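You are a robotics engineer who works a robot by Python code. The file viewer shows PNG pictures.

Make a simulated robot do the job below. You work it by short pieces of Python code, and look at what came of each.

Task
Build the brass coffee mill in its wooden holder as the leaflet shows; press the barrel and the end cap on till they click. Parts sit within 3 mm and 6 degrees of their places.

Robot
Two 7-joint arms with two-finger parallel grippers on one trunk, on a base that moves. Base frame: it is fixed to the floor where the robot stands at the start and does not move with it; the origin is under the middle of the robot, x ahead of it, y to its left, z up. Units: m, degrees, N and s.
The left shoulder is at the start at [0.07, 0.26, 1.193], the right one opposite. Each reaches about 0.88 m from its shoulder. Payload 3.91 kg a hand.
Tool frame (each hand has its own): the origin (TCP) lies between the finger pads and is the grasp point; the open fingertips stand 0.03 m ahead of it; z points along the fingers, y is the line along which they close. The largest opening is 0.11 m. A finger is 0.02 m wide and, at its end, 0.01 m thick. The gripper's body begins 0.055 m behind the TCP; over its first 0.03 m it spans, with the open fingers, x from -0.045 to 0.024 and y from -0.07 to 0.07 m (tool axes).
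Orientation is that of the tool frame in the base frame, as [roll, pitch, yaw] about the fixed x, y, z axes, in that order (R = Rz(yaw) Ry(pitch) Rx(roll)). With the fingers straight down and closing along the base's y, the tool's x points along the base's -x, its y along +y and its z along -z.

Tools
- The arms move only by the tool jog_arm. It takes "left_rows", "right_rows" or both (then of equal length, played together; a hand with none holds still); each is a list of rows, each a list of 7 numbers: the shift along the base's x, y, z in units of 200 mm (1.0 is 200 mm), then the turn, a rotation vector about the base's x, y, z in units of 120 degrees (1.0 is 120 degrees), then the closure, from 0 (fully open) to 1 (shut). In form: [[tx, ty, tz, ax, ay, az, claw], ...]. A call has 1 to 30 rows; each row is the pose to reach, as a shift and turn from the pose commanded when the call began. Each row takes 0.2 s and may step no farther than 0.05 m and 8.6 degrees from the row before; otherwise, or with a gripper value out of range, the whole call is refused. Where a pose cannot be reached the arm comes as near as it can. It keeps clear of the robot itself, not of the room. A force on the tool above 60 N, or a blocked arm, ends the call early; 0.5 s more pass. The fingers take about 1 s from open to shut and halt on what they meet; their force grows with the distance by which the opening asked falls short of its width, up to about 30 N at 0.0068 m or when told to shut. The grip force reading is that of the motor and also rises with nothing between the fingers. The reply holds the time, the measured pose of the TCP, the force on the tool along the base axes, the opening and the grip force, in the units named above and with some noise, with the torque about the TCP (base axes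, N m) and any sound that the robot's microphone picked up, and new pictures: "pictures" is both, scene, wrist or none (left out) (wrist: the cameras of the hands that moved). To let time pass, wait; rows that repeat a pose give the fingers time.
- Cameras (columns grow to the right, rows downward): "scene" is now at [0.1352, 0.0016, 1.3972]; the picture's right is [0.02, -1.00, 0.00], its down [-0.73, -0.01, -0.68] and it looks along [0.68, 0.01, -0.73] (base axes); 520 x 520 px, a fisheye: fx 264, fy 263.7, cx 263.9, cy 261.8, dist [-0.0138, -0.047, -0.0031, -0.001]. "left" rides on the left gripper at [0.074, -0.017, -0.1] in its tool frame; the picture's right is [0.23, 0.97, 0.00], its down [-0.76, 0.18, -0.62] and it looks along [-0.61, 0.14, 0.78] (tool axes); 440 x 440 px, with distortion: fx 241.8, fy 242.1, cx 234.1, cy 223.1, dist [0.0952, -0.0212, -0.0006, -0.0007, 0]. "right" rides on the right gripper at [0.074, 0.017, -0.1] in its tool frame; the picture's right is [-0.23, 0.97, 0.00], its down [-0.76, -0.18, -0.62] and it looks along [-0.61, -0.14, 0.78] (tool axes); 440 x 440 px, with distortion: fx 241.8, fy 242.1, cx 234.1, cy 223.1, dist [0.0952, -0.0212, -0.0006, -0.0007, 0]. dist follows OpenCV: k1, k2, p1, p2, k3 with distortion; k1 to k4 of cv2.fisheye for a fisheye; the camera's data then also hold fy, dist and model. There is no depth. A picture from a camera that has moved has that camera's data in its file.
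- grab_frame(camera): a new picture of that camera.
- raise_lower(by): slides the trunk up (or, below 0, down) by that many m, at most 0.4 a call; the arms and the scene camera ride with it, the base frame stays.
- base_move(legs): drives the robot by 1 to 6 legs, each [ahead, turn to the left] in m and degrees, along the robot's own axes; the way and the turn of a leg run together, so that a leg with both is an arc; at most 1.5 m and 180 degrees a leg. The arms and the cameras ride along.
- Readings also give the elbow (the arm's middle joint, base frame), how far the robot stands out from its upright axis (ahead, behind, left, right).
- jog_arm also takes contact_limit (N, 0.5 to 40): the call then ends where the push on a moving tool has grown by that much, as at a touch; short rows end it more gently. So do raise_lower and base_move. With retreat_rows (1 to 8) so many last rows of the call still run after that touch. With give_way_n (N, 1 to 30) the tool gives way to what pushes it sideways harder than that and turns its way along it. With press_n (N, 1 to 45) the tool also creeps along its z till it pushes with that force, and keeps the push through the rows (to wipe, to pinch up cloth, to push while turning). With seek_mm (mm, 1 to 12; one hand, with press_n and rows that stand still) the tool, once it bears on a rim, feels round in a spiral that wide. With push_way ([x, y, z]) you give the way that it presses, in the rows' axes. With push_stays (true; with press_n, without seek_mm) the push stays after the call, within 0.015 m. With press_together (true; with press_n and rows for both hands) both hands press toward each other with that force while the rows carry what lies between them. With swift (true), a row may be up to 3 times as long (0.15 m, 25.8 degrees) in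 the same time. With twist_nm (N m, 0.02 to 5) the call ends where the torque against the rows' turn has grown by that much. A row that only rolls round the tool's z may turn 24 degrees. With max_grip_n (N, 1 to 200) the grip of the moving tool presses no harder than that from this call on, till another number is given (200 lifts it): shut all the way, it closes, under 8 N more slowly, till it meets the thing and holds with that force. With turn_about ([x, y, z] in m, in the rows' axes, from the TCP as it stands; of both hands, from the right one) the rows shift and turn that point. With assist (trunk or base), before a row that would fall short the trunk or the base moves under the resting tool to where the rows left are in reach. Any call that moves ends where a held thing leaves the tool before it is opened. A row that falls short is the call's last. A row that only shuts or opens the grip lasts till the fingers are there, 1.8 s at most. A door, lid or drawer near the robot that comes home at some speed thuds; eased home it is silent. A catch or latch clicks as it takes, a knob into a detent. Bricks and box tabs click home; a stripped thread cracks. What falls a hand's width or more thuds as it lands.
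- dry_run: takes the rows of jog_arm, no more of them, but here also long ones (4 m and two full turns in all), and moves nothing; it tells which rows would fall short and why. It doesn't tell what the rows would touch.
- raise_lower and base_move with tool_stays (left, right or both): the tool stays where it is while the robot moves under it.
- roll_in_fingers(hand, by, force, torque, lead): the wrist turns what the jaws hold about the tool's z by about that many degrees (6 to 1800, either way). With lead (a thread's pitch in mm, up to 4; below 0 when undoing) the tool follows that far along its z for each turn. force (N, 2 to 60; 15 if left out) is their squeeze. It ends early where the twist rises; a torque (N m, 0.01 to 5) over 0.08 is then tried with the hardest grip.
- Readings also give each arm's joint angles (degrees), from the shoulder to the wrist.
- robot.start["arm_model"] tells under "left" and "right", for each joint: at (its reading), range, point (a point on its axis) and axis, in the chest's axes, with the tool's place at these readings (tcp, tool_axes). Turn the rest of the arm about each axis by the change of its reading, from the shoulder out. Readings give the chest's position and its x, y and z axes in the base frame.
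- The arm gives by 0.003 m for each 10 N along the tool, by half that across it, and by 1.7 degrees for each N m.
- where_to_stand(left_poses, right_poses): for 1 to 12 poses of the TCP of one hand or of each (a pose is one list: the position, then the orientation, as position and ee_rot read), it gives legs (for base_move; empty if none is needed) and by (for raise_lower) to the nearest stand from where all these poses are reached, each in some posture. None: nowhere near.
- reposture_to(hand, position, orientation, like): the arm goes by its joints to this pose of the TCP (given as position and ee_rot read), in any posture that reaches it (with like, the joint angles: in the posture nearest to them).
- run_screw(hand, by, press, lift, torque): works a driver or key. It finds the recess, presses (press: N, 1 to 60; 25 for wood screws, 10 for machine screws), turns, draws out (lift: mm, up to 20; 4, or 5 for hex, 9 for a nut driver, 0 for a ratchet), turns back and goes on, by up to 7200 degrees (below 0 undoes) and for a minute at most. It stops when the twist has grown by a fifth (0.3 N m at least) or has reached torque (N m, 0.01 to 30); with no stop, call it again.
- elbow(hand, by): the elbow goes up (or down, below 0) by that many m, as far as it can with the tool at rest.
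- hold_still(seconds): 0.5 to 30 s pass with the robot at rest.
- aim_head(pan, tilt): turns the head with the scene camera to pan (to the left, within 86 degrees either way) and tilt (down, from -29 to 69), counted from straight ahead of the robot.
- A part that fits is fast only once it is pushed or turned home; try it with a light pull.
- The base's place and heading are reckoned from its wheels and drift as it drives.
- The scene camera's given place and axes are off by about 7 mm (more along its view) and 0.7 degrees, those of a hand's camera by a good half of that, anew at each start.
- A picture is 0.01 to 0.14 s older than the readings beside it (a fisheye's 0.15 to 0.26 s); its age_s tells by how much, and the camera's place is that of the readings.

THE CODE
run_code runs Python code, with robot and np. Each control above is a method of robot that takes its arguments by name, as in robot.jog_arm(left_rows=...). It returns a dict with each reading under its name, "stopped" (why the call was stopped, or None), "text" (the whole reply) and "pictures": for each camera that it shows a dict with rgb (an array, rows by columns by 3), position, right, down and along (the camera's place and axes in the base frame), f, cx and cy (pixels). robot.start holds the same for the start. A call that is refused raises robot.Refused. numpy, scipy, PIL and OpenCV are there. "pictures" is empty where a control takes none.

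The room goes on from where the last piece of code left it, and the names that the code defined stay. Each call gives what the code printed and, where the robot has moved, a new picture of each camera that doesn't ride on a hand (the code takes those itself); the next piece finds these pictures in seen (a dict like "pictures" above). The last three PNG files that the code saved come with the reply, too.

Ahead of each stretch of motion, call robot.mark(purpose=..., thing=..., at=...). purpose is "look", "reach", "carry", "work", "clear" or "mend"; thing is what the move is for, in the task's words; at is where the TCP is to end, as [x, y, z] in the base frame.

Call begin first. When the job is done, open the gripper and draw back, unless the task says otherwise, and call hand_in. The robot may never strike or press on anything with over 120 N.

Request:
begin()

```text
The code runs in /workdir/runs/start0.
t: 0.0
left_position: [0.4772, 0.3159, 1.1549]
left_ee_rot: [-179.9, -0.1, 180.0]
left_force: [-0.8, -0.2, -0.2]
left_wrist_torque: [0.02, 0.01, 0.01]
left_gripper_width: 0.11
left_finger_force: 0.1
left_joint angles: [137.4, 38.9, -118.4, 107.5, -83.6, 34.9, 151.4]
left_elbow: [0.2921, 0.4754, 1.4112]
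right_position: [0.3737, -0.0998, 1.1549]
right_ee_rot: [-179.9, 0.0, -180.0]
right_force: [-0.9, 0.1, -1.0]
right_wrist_torque: [0.01, -0.03, -0.01]
right_gripper_width: 0.1098
right_finger_force: 0.0
right_joint angles: [125.4, 17.9, -84.1, 123.7, -83.6, 37.1, -160.3]
right_elbow: [0.3692, -0.347, 1.4088]
trunk travel left (down, up): [-0.703, 0.237]
robot x, y, heading: [0.0004, -0.0001, 0.0]
stands out: [0.529, 0.284, 0.555, 0.413]
chest position: [0.0006, -0.0012, 1.1921]
chest axes: [[1.0, 0.0, -0.0002], [0.0, 1.0, -0.0001], [0.0002, 0.0001, 1.0]]
head pan, tilt: [1.0, 47.2]
at 0 s; pictures: scene
```

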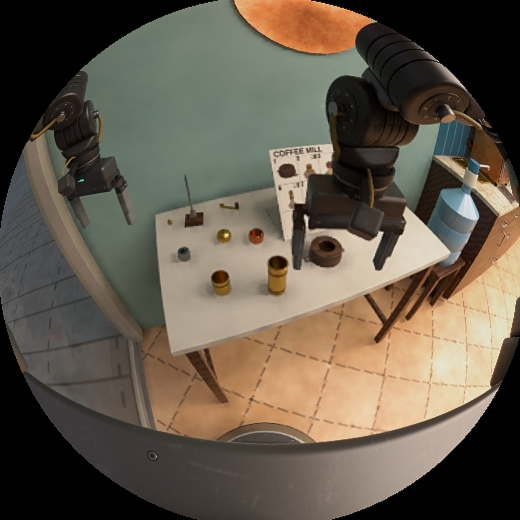

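```python
from PIL import Image
import cv2, json
print(robot.start.keys())
print(robot.start['arm_model'])
def save(p,name,scale=2,crop=None):
    im=Image.fromarray(p['rgb'])
    if crop: im=im.crop(crop)
    im=im.resize((int(im.width*scale),int(im.height*scale)),Image.BICUBIC)
    im.save(name)
S0=robot.grab_frame(camera='scene')['pictures']['scene']
L0=robot.grab_frame(camera='left')['pictures']['left']
R0=robot.grab_frame(camera='right')['pictures']['right']
print({k:v for k,v in S0.items() if k!='rgb'})
print({k:v for k,v in R0.items() if k!='rgb'})
save(S0,'s.png',4,(140,130,400,330)); save(L0,'l.png'); save(R0,'r.png')
```

```text
dict_keys(['stopped', 'text', 't', 'left_position', 'left_ee_rot', 'left_force', 'left_wrist_torque', 'left_gripper_width', 'left_finger_force', 'left_joint angles', 'left_elbow', 'right_position', 'right_ee_rot', 'right_force', 'right_wrist_torque', 'right_gripper_width', 'right_finger_force', 'right_joint angles', 'right_elbow', 'trunk travel left (down, up)', 'robot x, y, heading', 'stands out', 'chest position', 'chest axes', 'head pan, tilt', 'pictures', 'arm_model'])
{'left': {'at': [137.41, 38.92, -118.36, 107.51, -83.65, 34.9, 151.4], 'range': [[-66.0, 170.0], [-23.0, 147.0], [-147.0, 147.0], [2.0, 144.0], [-84.0, 84.0], [-115.0, 115.0], [-172.0, 172.0]], 'point': [[0.0698, 0.1877, 0.0001], [0.0698, 0.26, 0.0001], [0.1296, 0.3313, 0.0651], [0.2915, 0.4765, 0.2195], [0.4372, 0.2933, 0.2162], [0.4762, 0.3146, 0.1526], [0.4762, 0.3146, 0.0976]], 'axis': [[0.0, -1.0, -0.0001], [-0.7363, -0.0001, 0.6767], [-0.5265, -0.6282, -0.5729], [0.446, 0.3697, -0.8151], [-0.7199, -0.3931, -0.5721], [-0.4793, 0.8776, 0.0001], [0.0, -0.0001, 1.0]], 'slides': [False, False, False, False, False, False, False], 'tcp': [0.4762, 0.3146, -0.0374], 'tool_axes':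 [[-1.0, -0.0007, 0.0], [-0.0007, 1.0, 0.0001], [0.0, 0.0001, -1.0]]}, 'right': {'at': [125.37, 17.92, -84.08, 123.69, -83.65, 37.1, -160.25], 'range': [[-66.0, 170.0], [-23.0, 147.0], [-147.0, 147.0], [2.0, 144.0], [-84.0, 84.0], [-115.0, 115.0], [-172.0, 172.0]], 'point': [[0.0698, -0.1879, 0.0001], [0.0698, -0.2603, 0.0001], [0.1579, -0.2952, 0.0626], [0.3692, -0.3473, 0.2166], [0.3293, -0.1167, 0.2149], [0.3733, -0.1009, 0.1531], [0.3733, -0.1009, 0.0981]], 'axis': [[0.0, -1.0, -0.0001], [0.5791, 0.0001, -0.8153], [0.7757, -0.3077, 0.5509], [-0.6018, -0.0983, 0.7925], [0.7507, 0.2689, 0.6034], [-0.3373, 0.9414, 0.0001], [0.0002, 0.0002, -1.0]], 'slides': [False, False, False, False, False, False, False], 'tcp': [0.3734, -0.1008, -0.0369], 'tool_axes': [[-1.0, 0.0006, -0.0002], [0.0006, 1.0, 0.0002], [0.0002, 0.0002, -1.0]]}}
{'position': array([0.1352, 0.0016, 1.3972]), 'right': array([ 1.730e-02, -9.999e-01,  1.000e-04]), 'down': array([-0.7338, -0.0128, -0.6793]), 'along': array([ 0.6792,  0.0117, -0.7339]), 'f': 264.0, 'cx': 263.9, 'cy': 261.8, 'fy': 263.7, 'dist': array([-0.0138, -0.047 , -0.0031, -0.001 ]), 'model': 'fisheye', 'age_s': 0.227}
{'position': array([ 0.3002, -0.0846,  1.2561]), 'right': array([ 2.277e-01,  9.737e-01, -7.000e-04]), 'down': array([ 0.7624, -0.1777,  0.6223]), 'along': array([ 0.6058, -0.1422, -0.7828]), 'f': 241.8, 'cx': 234.1, 'cy': 223.1, 'fy': 242.1, 'dist': array([ 0.0952, -0.0212, -0.0006, -0.0007,  0.    ]), 'model': 'radial', 'age_s': 0.018}
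at 0 s; pictures: s.png, l.png, r.png
```

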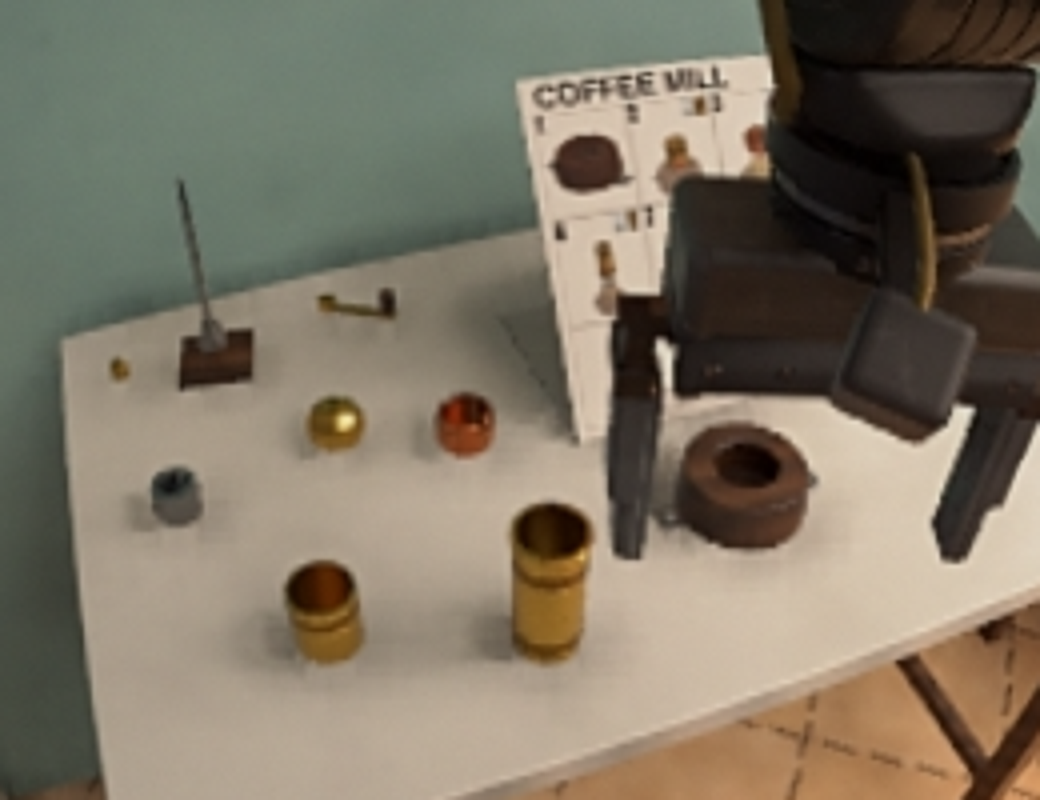

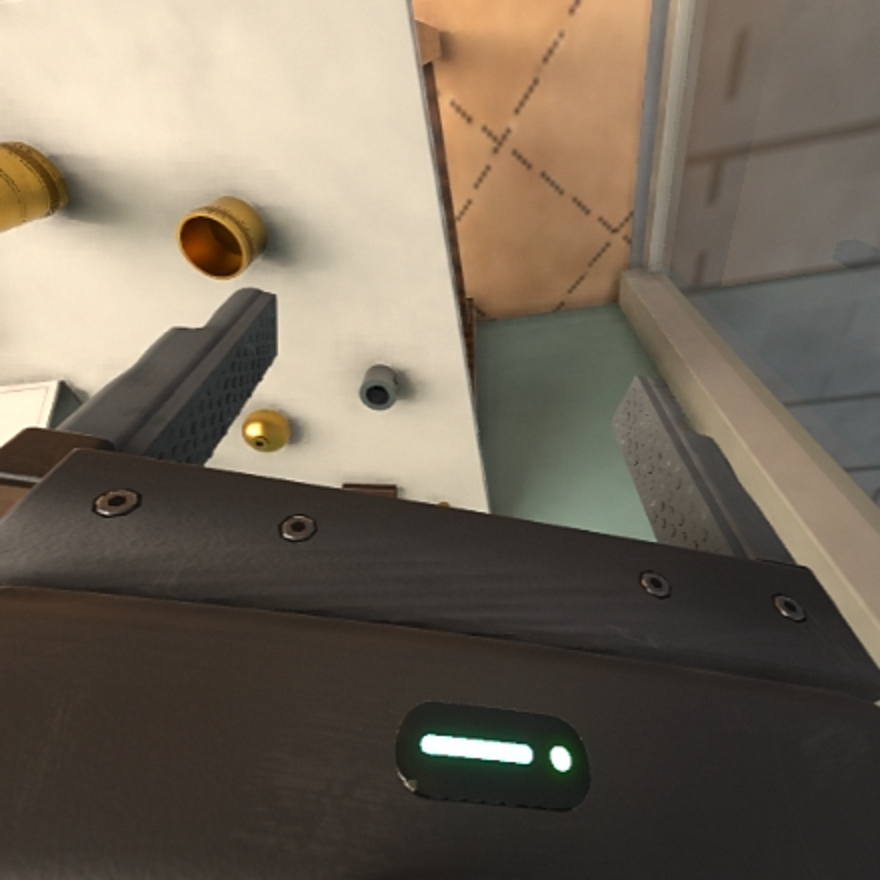

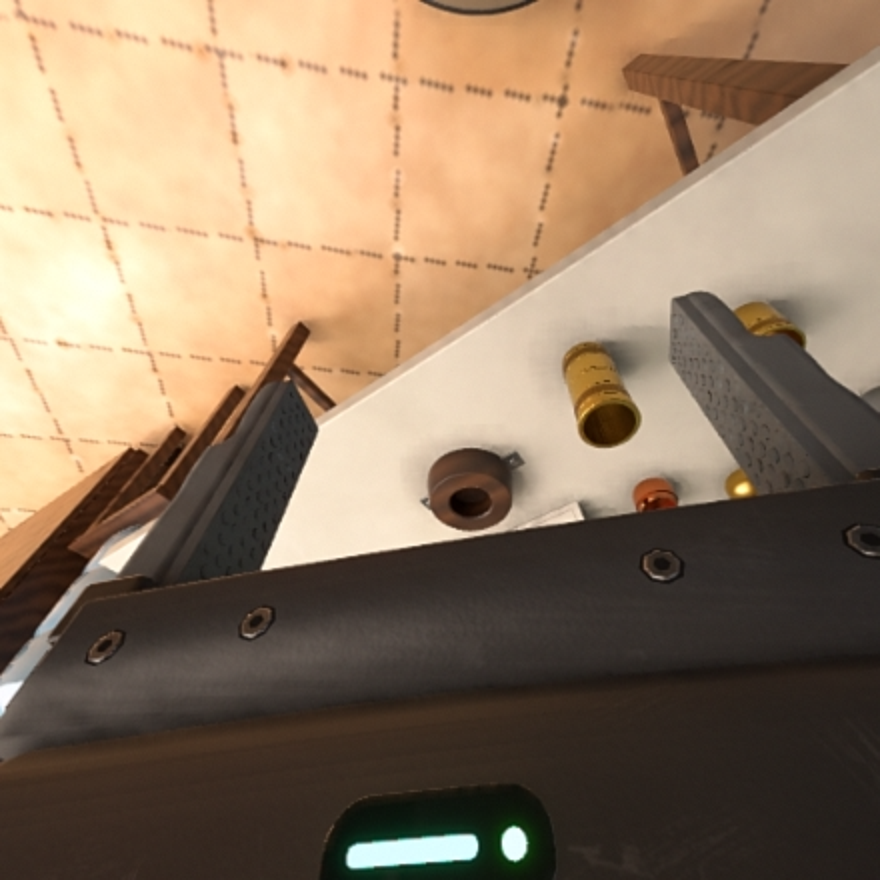

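```python
from scipy.spatial.transform import Rotation as Rot, Slerp
from scipy.optimize import least_squares
np.set_printoptions(precision=4,suppress=True,linewidth=150)
def Kof(p): return np.array([[p['f'],0,p['cx']],[0,p.get('fy',p['f']),p['cy']],[0,0,1.]])
def Rof(p): return np.array([p['right'],p['down'],p['along']]).T
def ray(p,u,v):
    pt=np.array([[[u,v]]],float)
    if p['model']=='fisheye': n=cv2.fisheye.undistortPoints(pt,Kof(p),np.array(p['dist'],float))
    else: n=cv2.undistortPoints(pt,Kof(p),np.array(p['dist'],float))
    d=Rof(p)@np.array([n[0,0,0],n[0,0,1],1]); return np.array(p['position']),d/np.linalg.norm(d)
def proj(p,X):
    X=np.atleast_2d(np.array(X,float)); c=(X-p['position'])@Rof(p)
    if p['model']=='fisheye': o,_=cv2.fisheye.projectPoints(c.reshape(-1,1,3),np.zeros(3),np.zeros(3),Kof(p),np.array(p['dist'],float))
    else: o,_=cv2.projectPoints(c.reshape(-1,1,3),np.zeros(3),np.zeros(3),Kof(p),np.array(p['dist'],float))
    return o.reshape(-1,2)
def tri(obs):
    A=np.zeros((3,3));b=np.zeros(3)
    for p,u,v in obs:
        o,d=ray(p,u,v);M=np.eye(3)-np.outer(d,d);A+=M;b+=M@o
    X=np.linalg.solve(A,b)
    return X,[np.round(proj(p,X)[0]-[u,v],1) for p,u,v in obs]
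def onz(p,u,v,z):
    o,d=ray(p,u,v);return o+d*(z-o[2])/d[2]
def sc(x,y): return (S0,140+(x+.5)/4-.5,130+(y+.5)/4-.5)
def h(p,x,y): return (p,(x+.5)/2-.5,(y+.5)/2-.5)
print('holder top',tri([sc(747,465),h(R0,470,502)]))
print('barrel top',tri([sc(552,531),h(R0,608,423)]))
print('cup top',tri([sc(322,587),h(L0,214,243)]))
print('burr top',tri([sc(175,481),h(L0,377,394)]))
print('dome',tri([sc(335,423),h(L0,266,430)]))
print('leaflet bl',tri([sc(579,441),h(R0,580,502)]), tri([sc(579,441),h(L0,60,380)]))
```

```text
holder top (array([ 0.6385, -0.1598,  0.9141]), [array([0.8, 1.4]), array([1.4, 1.7])])
barrel top (array([ 0.5541, -0.0254,  0.9371]), [array([0.8, 1.8]), array([1.7, 2.3])])
cup top (array([0.5693, 0.1298, 0.8575]), [array([-1.7,  2.9]), array([-3.7,  4.4])])
burr top (array([0.6894, 0.2646, 0.8378]), [array([-1.3,  2.3]), array([-2.4,  3.1])])
dome (array([0.7792, 0.1496, 0.8172]), [array([-0.8,  2.2]), array([-1.9,  2.9])])
leaflet bl (array([ 0.7172, -0.0503,  0.8616]), [array([0.2, 1.1]), array([0.6, 1.4])]) (array([ 0.771 , -0.0523,  0.8057]), [array([-0.8,  2.5]), array([-2.6,  3.5])])
at 0 s; pictures: none, as the robot has not moved
```

```python
for z in (0.80,0.83):
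    print('z',z)
    for n,(u,v) in dict(FL=(172,350),FR=(448,252),BL=(155.5,215),Bm=(272,188)).items(): print(n,onz(S0,u,v,z))
    for n,(x,y) in dict(nut=(120,373),stand=(215,372),crank0=(326,305),crank1=(390,316),dome=(336,432),copper=(466,437),burr=(178,505),cup=(329,635),barrel=(546,635),holder=(742,505),leafbl=(579,441),ear1=(668,516),ear2=(812,481)).items(): print(n,onz(*sc(x,y),z))
print(onz(S0,265,423,0.3), onz(S0,226,402,0), onz(S0,379,342,0))
save(S0,'s.png',2)
```

```text
z 0.8
FL [0.381  0.2372 0.8   ]
FR [ 0.7539 -0.7208  0.8   ]
BL [0.9381 0.4534 0.8   ]
Bm [ 1.1237 -0.0163  0.8   ]
nut [0.8837 0.3734 0.8   ]
stand [0.8819 0.2766 0.8   ]
crank0 [0.9869 0.1857 0.8   ]
crank1 [0.9671 0.1197 0.8   ]
dome [0.7979 0.1504 0.8   ]
copper [0.7926 0.0391 0.8   ]
burr [0.7097 0.2713 0.8   ]
cup [0.5824 0.1292 0.8   ]
barrel [ 0.5859 -0.0253  0.8   ]
holder [ 0.7173 -0.185   0.8   ]
leafbl [ 0.7894 -0.0558  0.8   ]
ear1 [ 0.7039 -0.1231  0.8   ]
ear2 [ 0.7466 -0.25    0.8   ]
z 0.83
FL [0.3686 0.2254 0.83  ]
FR [ 0.7228 -0.6845  0.83  ]
BL [0.8978 0.4307 0.83  ]
Bm [ 1.074  -0.0154  0.83  ]
nut [0.8461 0.3547 0.83  ]
stand [0.8444 0.2628 0.83  ]
crank0 [0.9441 0.1764 0.83  ]
crank1 [0.9253 0.1138 0.83  ]
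dome [0.7646 0.1429 0.83  ]
copper [0.7596 0.0372 0.83  ]
burr [0.6808 0.2577 0.83  ]
cup [0.56   0.1227 0.83  ]
barrel [ 0.5633 -0.0239  0.83  ]
holder [ 0.688  -0.1756  0.83  ]
leafbl [ 0.7566 -0.053   0.83  ]
ear1 [ 0.6753 -0.1168  0.83  ]
ear2 [ 0.7159 -0.2374  0.83  ]
[ 0.2763 -0.0004  0.3   ] [0.4249 0.2047 0.    ] [ 0.7701 -0.6931  0.    ]
at 0 s; pictures: s.png
```

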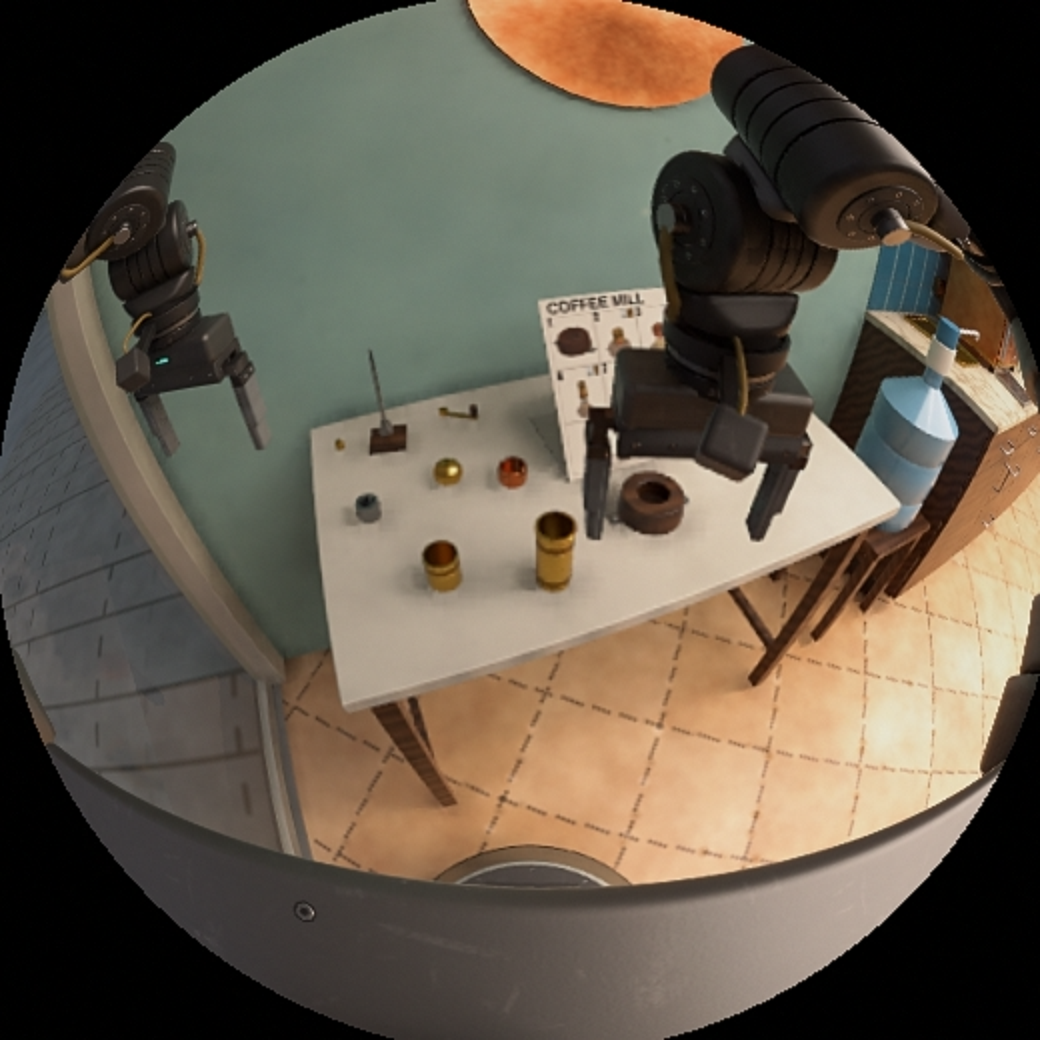

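```python
th=np.radians(21.2); ea=np.array([np.cos(th),np.sin(th),0]); eb=np.array([-np.sin(th),np.cos(th),0])
bl=onz(*sc(579,441),0.80); o,d=ray(*sc(515,80)); t=((bl-o)@eb)/(d@eb); print('leaflet top-left',o+t*d,(o+t*d)@ea,bl@ea)
def st(): return robot.grab_frame(camera='scene')
cur=robot.start
def RR(e): return Rot.from_euler('xyz',e,degrees=True)
def down(yaw): return RR([180,0,180+yaw])   # yaw 0: start orientation
def row(p0,r0,p,r,g): return list((np.array(p)-p0)/0.2)+list((r*r0.inv()).as_rotvec(degrees=True)/120)+[g]
def torobot(X,b): 
    return Rot.from_euler('z',-b[2],degrees=True).apply(np.array(X)-[b[0],b[1],0])
b=(0.25,-0.2,-8)
pts=dict(cup=(0.582,0.129,0.85),hold1=(0.717,-0.185,0.87),barrel=(0.586,-0.025,0.92),barrelup=(0.586,-0.025,1.05),hold2=(0.717,-0.185,1.05),shaft=(0.882,0.277,0.98),shaftup=(0.85,0.2,1.15),hold3=(0.717,-0.185,1.22),crank=(0.977,0.15,0.83),hold4=(0.717,-0.185,1.12),nut=(0.884,0.373,0.83))
p0=np.array(cur['left_position']); r0=RR(cur['left_ee_rot'])
rows=[row(p0,r0,torobot(v,b),down(0),0) for v in pts.values()]
print(robot.dry_run(left_rows=rows)['text'])
print(st().keys())
```

```text
leaflet top-left [0.9363 0.0011 1.0616] 0.8733247844566906 0.7158207051050723
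Traceback (most recent call last):
  File "code4", line 15, in <module>
    print(robot.dry_run(left_rows=rows)['text'])
          ~~~~~~~~~~~~~^^^^^^^^^^^^^^^^
Refused: row 11 goes too far
at 0 s; pictures: scene
```

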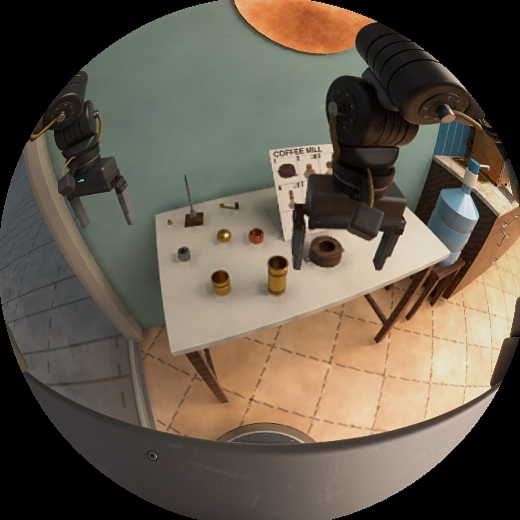

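```python
print(robot.dry_run(left_rows=rows[:8])['text'])
print(robot.dry_run(left_rows=rows[8:])['text'])
print(st().keys())
print(robot.where_to_stand(left_poses=[list(v)+[180,0,180] for v in pts.values()])['text'])
```

```text
left hand would fall short: row 1, 2, 3, 4, 5, 6 (row 1: joint 3, 4 at its end (1 is at the shoulder); short by 0.069 m and 0.0 degrees; another posture of the arm reaches the last pose; with assist the robot looks for a place from which the rows are in reach)
left hand would fall short: row 2, 3 (row 2: joint 5, 7 at its end (1 is at the shoulder); short by 0.098 m and 0.0 degrees; another posture of the arm reaches the last pose; with assist the robot looks for a place from which the rows are in reach)
dict_keys(['stopped', 'text', 'taken', 'pictures'])
legs: None
by: None
at 0 s; pictures: scene
```

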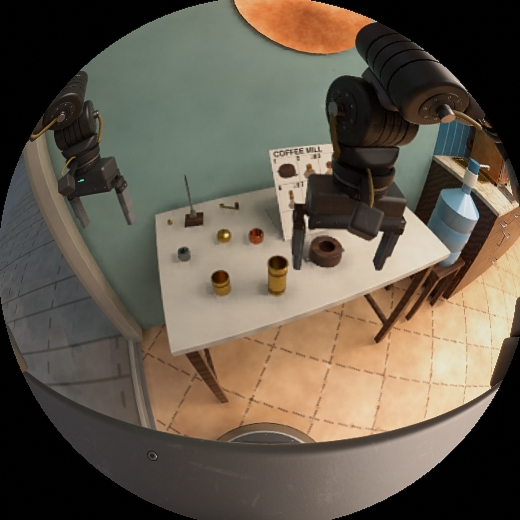

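```python
AM=robot.start['arm_model']
def rodr(a,t):
    K=np.array([[0,-a[2],a[1]],[a[2],0,-a[0]],[-a[1],a[0],0]]);return np.eye(3)+np.sin(t)*K+(1-np.cos(t))*K@K
MM={s:dict(at=np.array(AM[s]['at']),rg=np.array(AM[s]['range']),pt=np.array(AM[s]['point']),ax=np.array([np.array(a)/np.linalg.norm(a) for a in AM[s]['axis']]),tcp=np.array(AM[s]['tcp']),R=np.array(AM[s]['tool_axes']).T) for s in AM}
def fk(s,q,jac=False):
    m=MM[s];R=np.eye(3);t=np.zeros(3);P=[];A=[]
    for i in range(7):
        P.append(R@m['pt'][i]+t);A.append(R@m['ax'][i])
        Ri=rodr(m['ax'][i],np.radians(q[i]-m['at'][i]));t=t+R@(m['pt'][i]-Ri@m['pt'][i]);R=R@Ri
    p=R@m['tcp']+t;Rt=R@m['R'];P=np.array(P);A=np.array(A)
    if jac: return p,Rt,np.vstack([np.cross(A,p-P).T,A.T]),P
    return p,Rt,P
def ik(s,p,R,q0,freeyaw=False,it=60,margin=1):
    m=MM[s];q=np.array(q0,float);lo=m['rg'][:,0]+margin;hi=m['rg'][:,1]-margin;q=np.clip(q,lo,hi)
    for k in range(it):
        pp,Rt,J,P=fk(s,q,True)
        if freeyaw: w=np.cross(Rt[:,2],R[:,2]); Pn=np.eye(3)-np.outer(R[:,2],R[:,2]); J=np.vstack([J[:3],Pn@J[3:]])
        else: w=Rot.from_matrix(R@Rt.T).as_rotvec()
        e=np.r_[p-pp,0.3*w];J=J*np.r_[1,1,1,.3,.3,.3][:,None]
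        if np.linalg.norm(e)<3e-4: break
        free=np.ones(7,bool)
        for _ in range(4):
            Jf=J*free;dq=np.degrees(Jf.T@np.linalg.solve(Jf@Jf.T+3e-4*np.eye(6),e))
            bad=free&(((q<=lo+1e-6)&(dq<0))|((q>=hi-1e-6)&(dq>0)))
            if not bad.any():break
            free&=~bad
        q=np.clip(q+dq*min(1,25/max(abs(dq).max(),1e-9)),lo,hi)
    return q,np.linalg.norm(e)+(1 if Rt[:,2]@R[:,2]<0 else 0)
import time
t0=time.time()
rng=np.random.default_rng(0)
seeds=[MM['left']['at'],[60,60,-40,90,-60,30,0],[30,30,0,80,0,0,0],[90,70,-80,100,-80,10,0],[10,40,-20,100,-50,-30,0]]
for dz in (-0.5,-0.4,-0.3,-0.2,-0.1,0.0):
    print('TCP z rel shoulder',dz,' cols y=',np.arange(0.7,-0.25,-0.1).round(1))
    for x in np.arange(0.75,0.2,-0.05):
        line=''
        for y in np.arange(0.7,-0.25,-0.1):
            ok=' .'
            for i,s in enumerate(seeds):
                q,e=ik('left',np.array([x,y,dz]),down(0).as_matrix(),s,True,it=30)
                if e<1e-3: ok=' %d'%i;break
            line+=ok
        print('%.2f'%x,line)
print(time.time()-t0)
```

```text
TCP z rel shoulder -0.5  cols y= [ 0.7  0.6  0.5  0.4  0.3  0.2  0.1  0.  -0.1 -0.2]
0.75  . . . . . . . . . .
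0.70  . . . . . . . . . .
0.65  . . . 0 0 0 1 . . .
0.60  . . 0 0 0 0 0 1 . .
0.55  . 0 0 0 0 0 0 0 . .
0.50  2 0 0 0 0 0 0 0 0 .
0.45  0 0 0 0 0 0 0 0 0 .
0.40  0 0 0 0 0 0 0 0 0 .
0.35  0 0 0 0 0 0 0 0 0 .
0.30  0 0 0 0 0 0 0 0 0 .
0.25  0 0 0 0 0 0 0 0 0 .
TCP z rel shoulder -0.4  cols y= [ 0.7  0.6  0.5  0.4  0.3  0.2  0.1  0.  -0.1 -0.2]
0.75  . . . . . . . . . .
0.70  . . . 2 2 2 2 . . .
0.65  . . 0 0 0 0 0 2 . .
0.60  . 0 0 0 0 0 0 0 . .
0.55  1 0 0 0 0 0 0 0 . .
0.50  0 0 0 0 0 0 0 0 0 .
0.45  0 0 0 0 0 0 0 0 0 .
0.40  0 0 0 0 0 0 0 0 0 .
0.35  0 0 0 0 0 0 0 0 0 .
0.30  0 0 0 0 0 0 0 0 0 .
0.25  0 0 0 0 . . 0 0 . .
TCP z rel shoulder -0.3  cols y= [ 0.7  0.6  0.5  0.4  0.3  0.2  0.1  0.  -0.1 -0.2]
0.75  . . . . 2 2 . . . .
0.70  . . 2 2 0 0 2 2 . .
0.65  . 2 0 0 0 0 0 0 . .
0.60  . 0 0 0 0 0 0 0 . .
0.55  2 0 0 0 0 0 0 0 . .
0.50  0 0 0 0 0 0 0 0 0 .
0.45  0 0 0 0 0 0 0 0 0 .
0.40  0 0 0 0 0 0 0 0 0 .
0.35  0 0 0 0 0 0 0 0 0 .
0.30  0 0 0 2 . . 0 0 0 .
0.25  0 0 0 . . . . 0 . .
TCP z rel shoulder -0.2  cols y= [ 0.7  0.6  0.5  0.4  0.3  0.2  0.1  0.  -0.1 -0.2]
0.75  . . . . 2 2 . . . .
0.70  . . 2 . 0 0 . 2 . .
0.65  . 2 0 0 0 0 0 0 . .
0.60  2 0 0 0 0 0 0 0 . .
0.55  . 0 0 0 0 0 0 0 0 .
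0.50  0 0 0 0 0 0 0 0 0 .
0.45  0 0 0 0 0 0 0 0 0 .
0.40  1 2 0 0 0 0 0 0 0 .
0.35  1 1 1 0 . 0 0 0 0 .
0.30  1 1 1 . . . . 0 0 .
0.25  1 1 1 . . . . 0 . .
TCP z rel shoulder -0.1  cols y= [ 0.7  0.6  0.5  0.4  0.3  0.2  0.1  0.  -0.1 -0.2]
0.75  . . . . 2 2 . . . .
0.70  . . 2 2 . 2 2 2 . .
0.65  . 2 . 0 0 0 0 2 . .
0.60  . . 0 0 0 0 0 0 . .
0.55  2 . 0 0 0 0 0 0 . .
0.50  . . 0 0 0 0 0 0 0 .
0.45  . . 0 0 0 0 0 0 0 .
0.40  1 1 2 0 0 0 0 0 0 .
0.35  1 1 1 0 0 0 0 0 0 .
0.30  1 1 1 . . . 0 0 0 .
0.25  1 1 1 . . . . 0 0 .
TCP z rel shoulder 0.0  cols y= [ 0.7  0.6  0.5  0.4  0.3  0.2  0.1  0.  -0.1 -0.2]
0.75  . . . . . . . . . .
0.70  . . . 2 . . 2 . . .
0.65  . . . . . . . . . .
0.60  . . . . 0 0 0 0 . .
0.55  2 . . 0 0 0 0 0 . .
0.50  . . . 0 0 0 0 0 0 .
0.45  1 . . 0 0 0 0 0 0 .
0.40  1 1 2 0 0 0 0 0 0 .
0.35  1 1 2 0 0 0 0 0 0 .
0.30  1 1 1 2 0 0 0 0 0 .
0.25  1 1 1 2 . . 0 0 0 .
11.656651496887207
at 0 s; pictures: none, as the robot has not moved
```

```python
for b in [(0.195,-0.113,-15),(0.21,-0.10,-15)]:
  for yaw in (-90,-135,-180):
    rows=[row(p0,r0,p0+[0,0,-0.02],down(yaw/2),0)]+[row(p0,r0,torobot(v,b),down(yaw+0.1),0) for v in pts.values()]
    print(b,yaw)
    print('  ',robot.dry_run(left_rows=rows[:9])['text'])
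    print('  ',robot.dry_run(left_rows=rows[:1]+rows[9:])['text'])
print(list(enumerate(pts,2)))
```

```text
(0.195, -0.113, -15) -90
   every row is in reach
   left hand would fall short: row 2 (row 2: joint 3 at its end (1 is at the shoulder); short by 0.013 m and 1.0 degrees; another posture of the arm reaches the last pose; with assist the robot looks for a place from which the rows are in reach)
(0.195, -0.113, -15) -135
   every row is in reach
   left hand would fall short: row 2 (row 2: joint 3 at its end (1 is at the shoulder); short by 0.011 m and 2.0 degrees; another posture of the arm reaches the last pose; with assist the robot looks for a place from which the rows are in reach)
(0.195, -0.113, -15) -180
   every row is in reach
   left hand would fall short: row 2 (row 2: joint 3 at its end (1 is at the shoulder); short by 0.013 m and 3.0 degrees; another posture of the arm reaches the last pose; with assist the robot looks for a place from which the rows are in reach)
(0.21, -0.1, -15) -90
   left hand would fall short: row 2 (row 2: joint 3, 4 at its end (1 is at the shoulder); short by 0.047 m and 6.0 degrees; another posture of the arm reaches the last pose; with assist the robot looks for a place from which the rows are in reach)
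   every row is in reach
(0.21, -0.1, -15) -135
   left hand would fall short: row 2 (row 2: joint 3, 4 at its end (1 is at the shoulder); short by 0.053 m and 10.0 degrees; another posture of the arm reaches the last pose; with assist the robot looks for a place from which the rows are in reach)
   every row is in reach
(0.21, -0.1, -15) -180
   left hand would fall short: row 2 (row 2: joint 3, 4 at its end (1 is at the shoulder); short by 0.041 m and 11.0 degrees; another posture of the arm reaches the last pose; with assist the robot looks for a place from which the rows are in reach)
   every row is in reach
[(2, 'cup'), (3, 'hold1'), (4, 'barrel'), (5, 'barrelup'), (6, 'hold2'), (7, 'shaft'), (8, 'shaftup'), (9, 'hold3'), (10, 'crank'), (11, 'hold4'), (12, 'nut')]
at 0 s; pictures: scene
```

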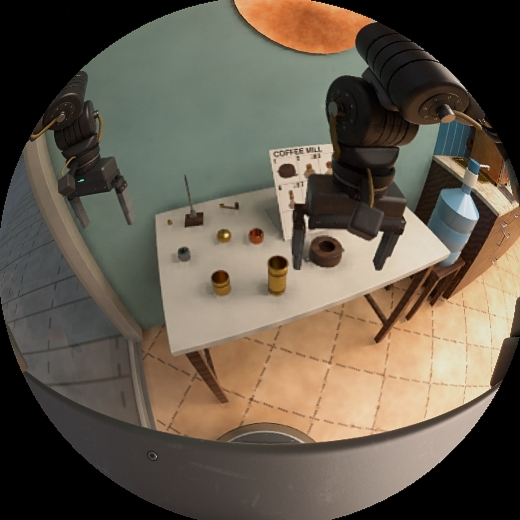

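```python
robot.mark(purpose='reach',thing='coffee mill parts on the table',at=[0.738,0.069,1.155])
cur=robot.base_move(legs=[[0,-45],[0.228,30]])
print(cur['text'])
```

```text
t: 4.3
left_position: [0.7361, 0.0598, 1.1531]
left_ee_rot: [180.0, -0.1, 164.4]
left_force: [-0.1, 0.7, -0.3]
left_wrist_torque: [-0.05, 0.0, 0.01]
left_gripper_width: 0.11
left_finger_force: 0.1
left_joint angles: [137.3, 39.0, -118.2, 107.6, -83.8, 34.8, 151.4]
left_elbow: [0.6011, 0.2645, 1.4105]
right_position: [0.5252, -0.313, 1.1549]
right_ee_rot: [-179.9, -0.1, 164.4]
right_force: [1.1, 0.3, 0.0]
right_wrist_torque: [0.02, 0.01, 0.0]
right_gripper_width: 0.1098
right_finger_force: 0.0
right_joint angles: [125.4, 17.9, -84.1, 123.6, -83.7, 37.1, -160.4]
right_elbow: [0.4537, -0.5483, 1.4116]
trunk travel left (down, up): [-0.703, 0.237]
robot x, y, heading: [0.1908, -0.1111, -15.7]
stands out: [0.53, 0.284, 0.557, 0.411]
chest position: [0.1931, -0.1141, 1.1928]
chest axes: [[0.9626, -0.2708, -0.0011], [0.2708, 0.9626, -0.001], [0.0013, 0.0006, 1.0]]
head pan, tilt: [1.0, 47.2]
at 4 s; pictures: scene
```

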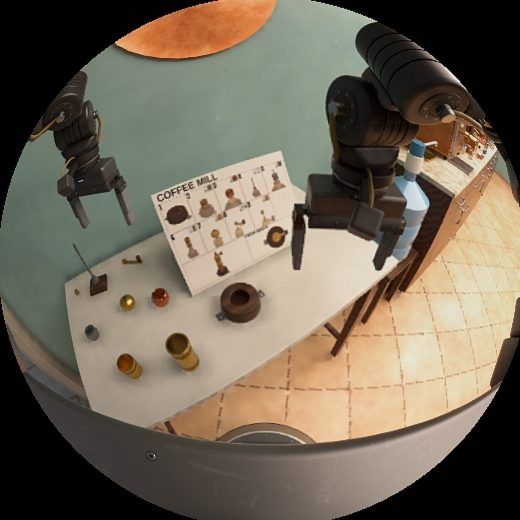

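```python
def grab(cam,n=6):
    ps=[robot.grab_frame(camera=cam)['pictures'][cam] for i in range(n)]
    p=dict(ps[0]); p['rgbf']=np.mean([q['rgb'].astype(float) for q in ps],0); p['rgb']=np.clip(p['rgbf']+.5,0,255).astype(np.uint8)
    for k in ('position','right','down','along'): p[k]=np.mean([q[k] for q in ps],0)
    U,_,Vt=np.linalg.svd(Rof(p)); M=U@Vt; p['right'],p['down'],p['along']=M.T
    p['sd']=np.std([q['position'] for q in ps],0); p['noise']=np.std(ps[0]['rgb'].astype(float)-ps[-1]['rgb'])
    return p
S1=grab('scene');L1=grab('left');R1=grab('right')
print(S1['sd'],S1['noise'],L1['sd'],L1['noise'])
save(S1,'s.png',6,(145,145,305,325)); save(L1,'l.png'); save(R1,'r.png')
```

```text
[0. 0. 0.] 1.0185307394188403 [0. 0. 0.] 4.837378850096133
at 4 s; pictures: s.png, l.png, r.png
```

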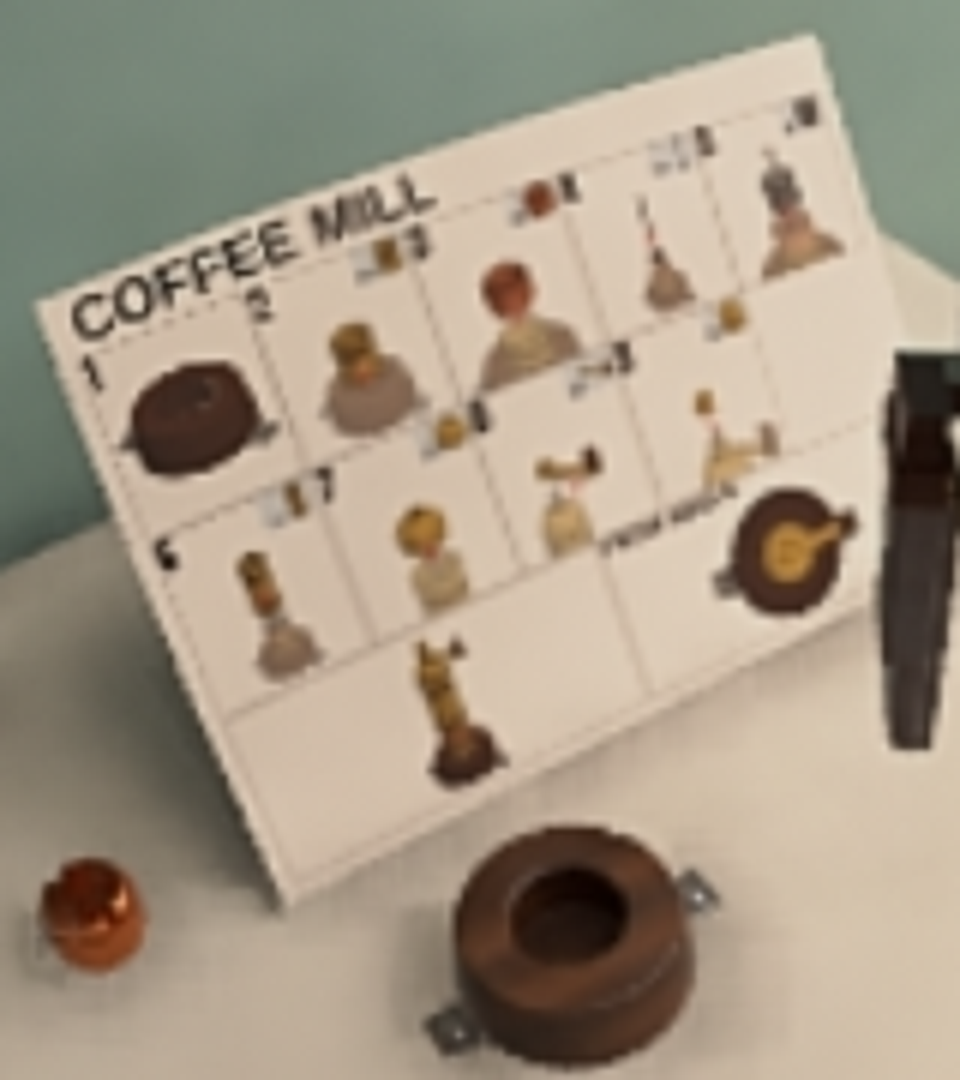

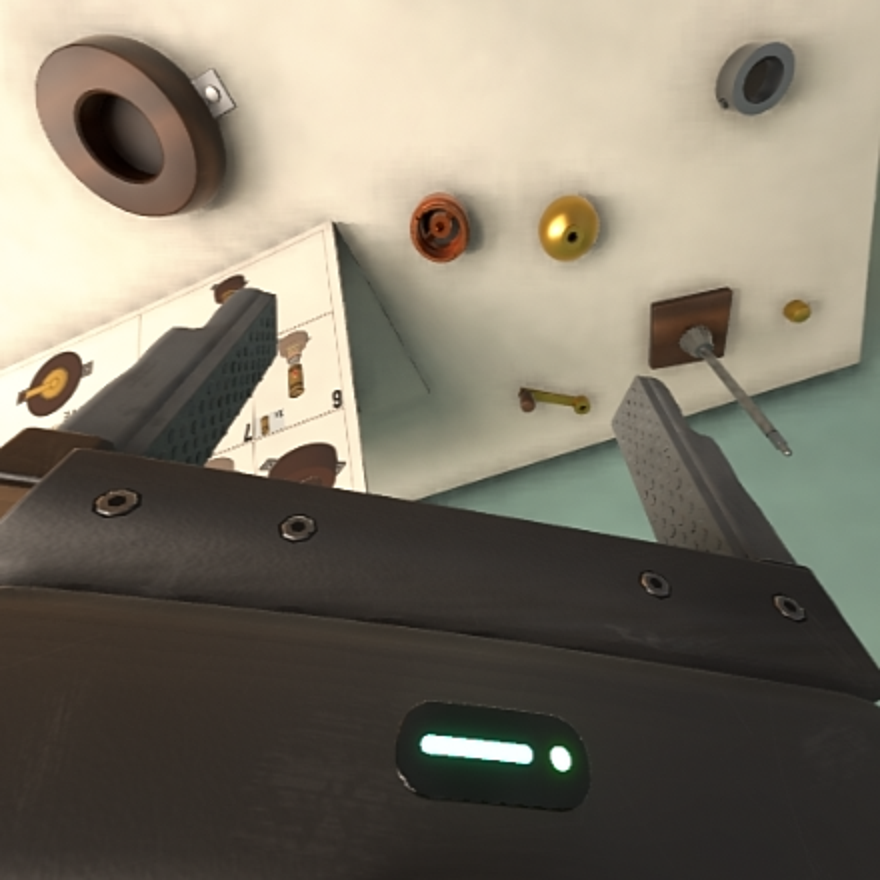

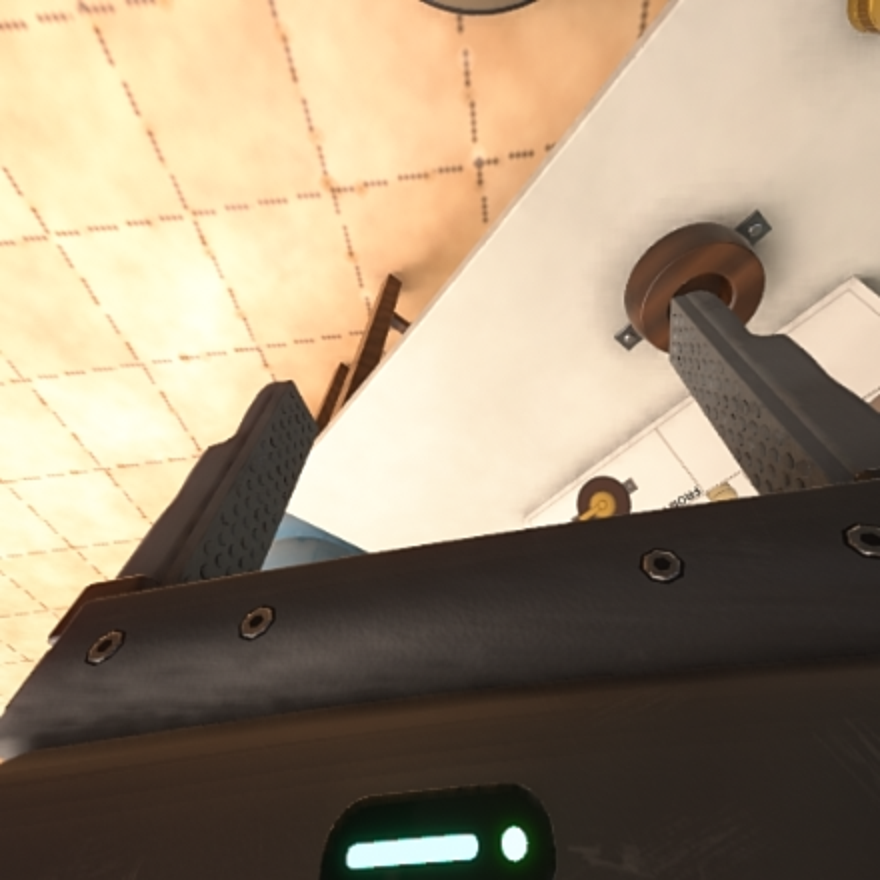

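```python
def s1(x,y): return (S1,145+(x+.5)/6-.5,145+(y+.5)/6-.5)
print('ear1',tri([s1(452,1030),h(L1,212,93),h(R1,755,228)]), tri([h(L1,212,93),h(R1,755,228)]))
print('ear2',tri([s1(695,892),h(R1,628,337)]))
print('bl',tri([s1(285,908),h(L1,334,222),h(R1,857,276)]), tri([h(L1,334,222),h(R1,857,276)]))
print('above',tri([s1(789,553),h(L1,55,380),h(R1,602,504)]))
print('hole',tri([s1(570,917),h(L1,119,136)]))
ims=[Image.fromarray(L1['rgb']).crop((u-28,v-28,u+28,v+28)).resize((448,448),Image.LANCZOS) for u,v in [(220,114),(378,39),(285,114),(277,200),(347,165),(385,215)]]
def sheet(ims,name,cols=3):
    w=max(i.width for i in ims);hh=max(i.height for i in ims);o=Image.new('RGB',(w*min(cols,len(ims)),hh*((len(ims)+cols-1)//cols)))
    for k,i in enumerate(ims):o.paste(i,(k%cols*w,k//cols*hh))
    o.save(name)
sheet(ims,'l.png')
save(S1,'s.png',7,(55,235,215,395))
```

```text
ear1 (array([ 0.6846, -0.1244,  0.81  ]), [array([-1.1,  2.1]), array([-2.2,  1.5]), array([0. , 1.9])]) (array([ 0.6834, -0.1225,  0.8057]), [array([-0. ,  0.1]), array([ 0. , -0.1])])
ear2 (array([ 0.7117, -0.2446,  0.8396]), [array([0.8, 1.2]), array([1.4, 1.4])])
bl (array([ 0.7691, -0.057 ,  0.8107]), [array([-1.5,  1.3]), array([-1.8,  1. ]), array([-1. ,  1.3])]) (array([ 0.7685, -0.0543,  0.8087]), [array([-0.1,  0.2]), array([ 0.1, -0.2])])
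above (array([ 0.8971, -0.3376,  0.8471]), [array([-0.6,  2.6]), array([-2.6,  3.5]), array([0.2, 0.2])])
hole (array([ 0.7075, -0.1838,  0.8445]), [array([-1.2,  2. ]), array([-2.6,  3.3])])
at 4 s; pictures: l.png, s.png
```

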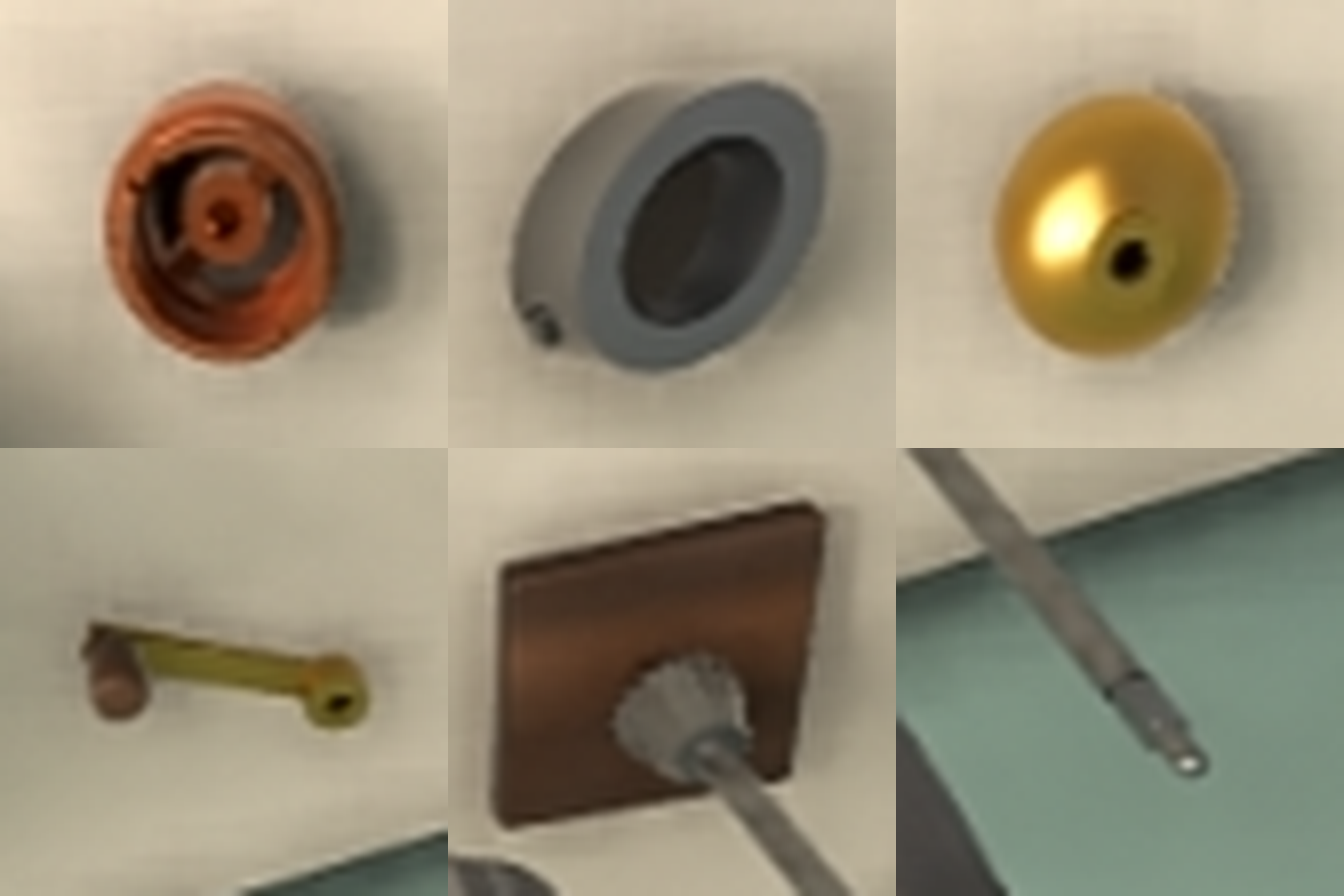

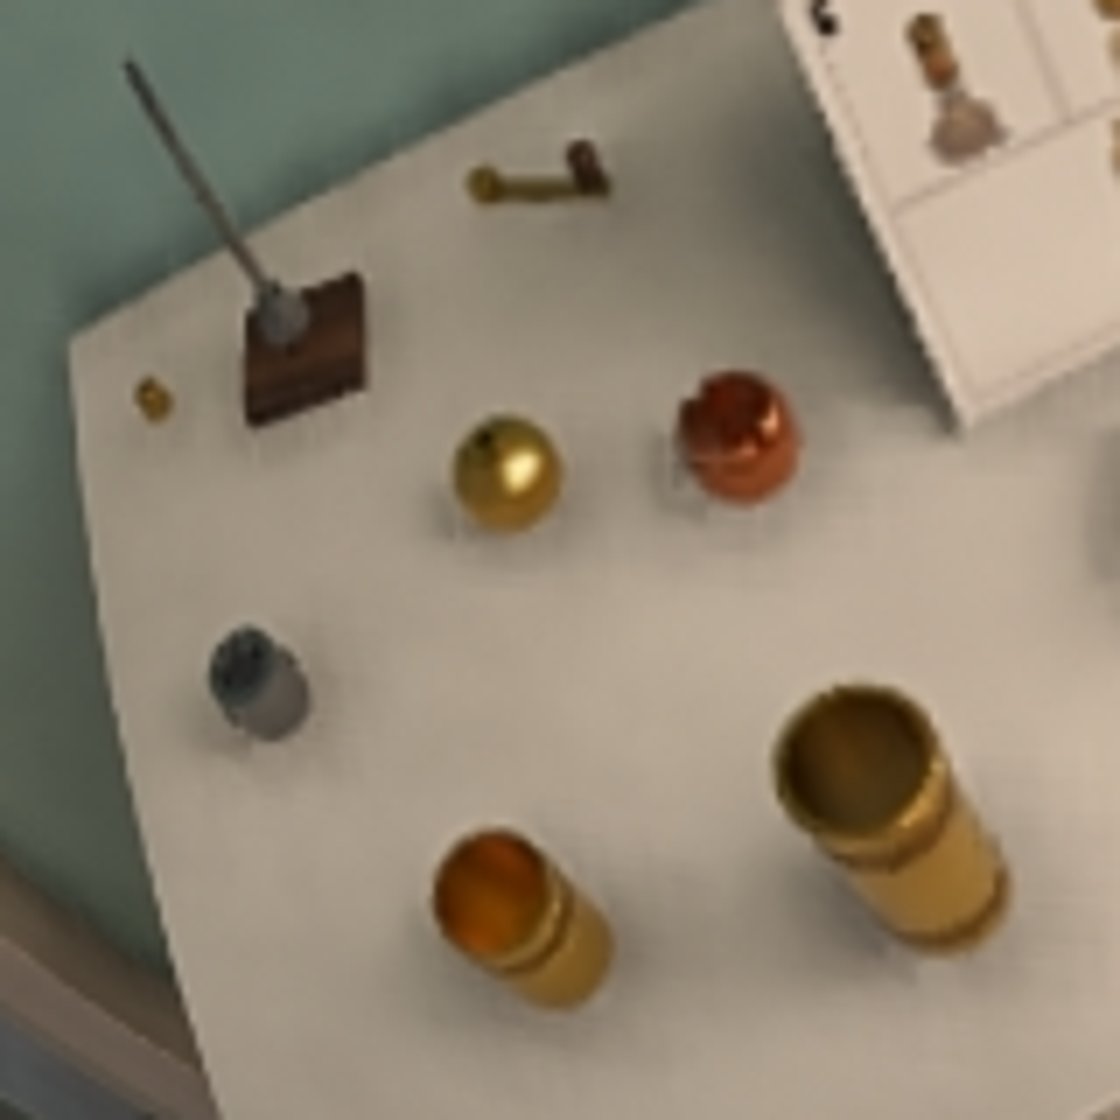

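```python
CAMT={'left':np.array([0.074,-0.017,-0.1]),'right':np.array([0.074,0.017,-0.1])}
for s,p in (('left',L0),('right',R0)):
    Rt=MM[s]['R']; print(s,Rt.T@(p['position']-MM[s]['tcp']-[0,0,1.193]),'\n',Rt.T@Rof(p))
for s,p in (('left',L1),('right',R1)):
    Rt=RR(cur[s+'_ee_rot']).as_matrix(); print(s,Rt.T@(p['position']-cur[s+'_position']),'\n',Rt.T@Rof(p))
# leaflet model
def leaf(x,u,v):
    e1=np.array([np.sin(x[3]),-np.cos(x[3]),0]); e2=np.array([np.cos(x[3])*np.sin(x[4]),np.sin(x[3])*np.sin(x[4]),np.cos(x[4])])
    return x[:3]+np.multiply.outer(u*x[5],e1)+np.multiply.outer(v*x[6],e2)
ob=[(0,0,s1(285,908)),(0,1,s1(33,304)),(1,1,s1(813,33)),(0,0,h(L1,334,222)),(0,0,h(R1,857,276)),(1,0,h(R1,524,516)),(0,0,sc(579,441)),(0,1,sc(515,80))]
f=lambda x:np.concatenate([proj(o[0],leaf(x,u,v))[0]-o[1:] for u,v,o in ob])
LF=least_squares(f,[0.77,-0.054,0.805,0.37,0.4,0.39,0.28]); print(LF.x,LF.fun); LF=LF.x
```

```text
left [ 0.0734 -0.0159 -0.0994] 
 [[ 0.2258 -0.7623 -0.6064]
 [ 0.9742  0.1761  0.1413]
 [-0.0009 -0.6227  0.7825]]
right [ 0.0732  0.0162 -0.1   ] 
 [[-0.2271 -0.7626 -0.6057]
 [ 0.9738 -0.1771 -0.142 ]
 [ 0.0009 -0.6222  0.7829]]
left [ 0.0748 -0.0157 -0.102 ] 
 [[ 0.2267 -0.7604 -0.6086]
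 [ 0.974   0.1775  0.1411]
 [ 0.0007 -0.6248  0.7808]]
right [ 0.0729  0.0171 -0.1012] 
 [[-0.2302 -0.7608 -0.6068]
 [ 0.9731 -0.1814 -0.1418]
 [-0.0021 -0.6231  0.7821]]
[ 0.7688 -0.0554  0.8109  0.3465  0.5241  0.4107  0.3006] [-2.0085  1.4574 -1.7152 -0.7801 -0.3585  1.0887 -0.9249  0.7829  0.143   0.7093 -0.3074  0.4084  0.2818  1.7837  1.7402  0.3709]
at 4 s; pictures: none, as the robot has not moved
```

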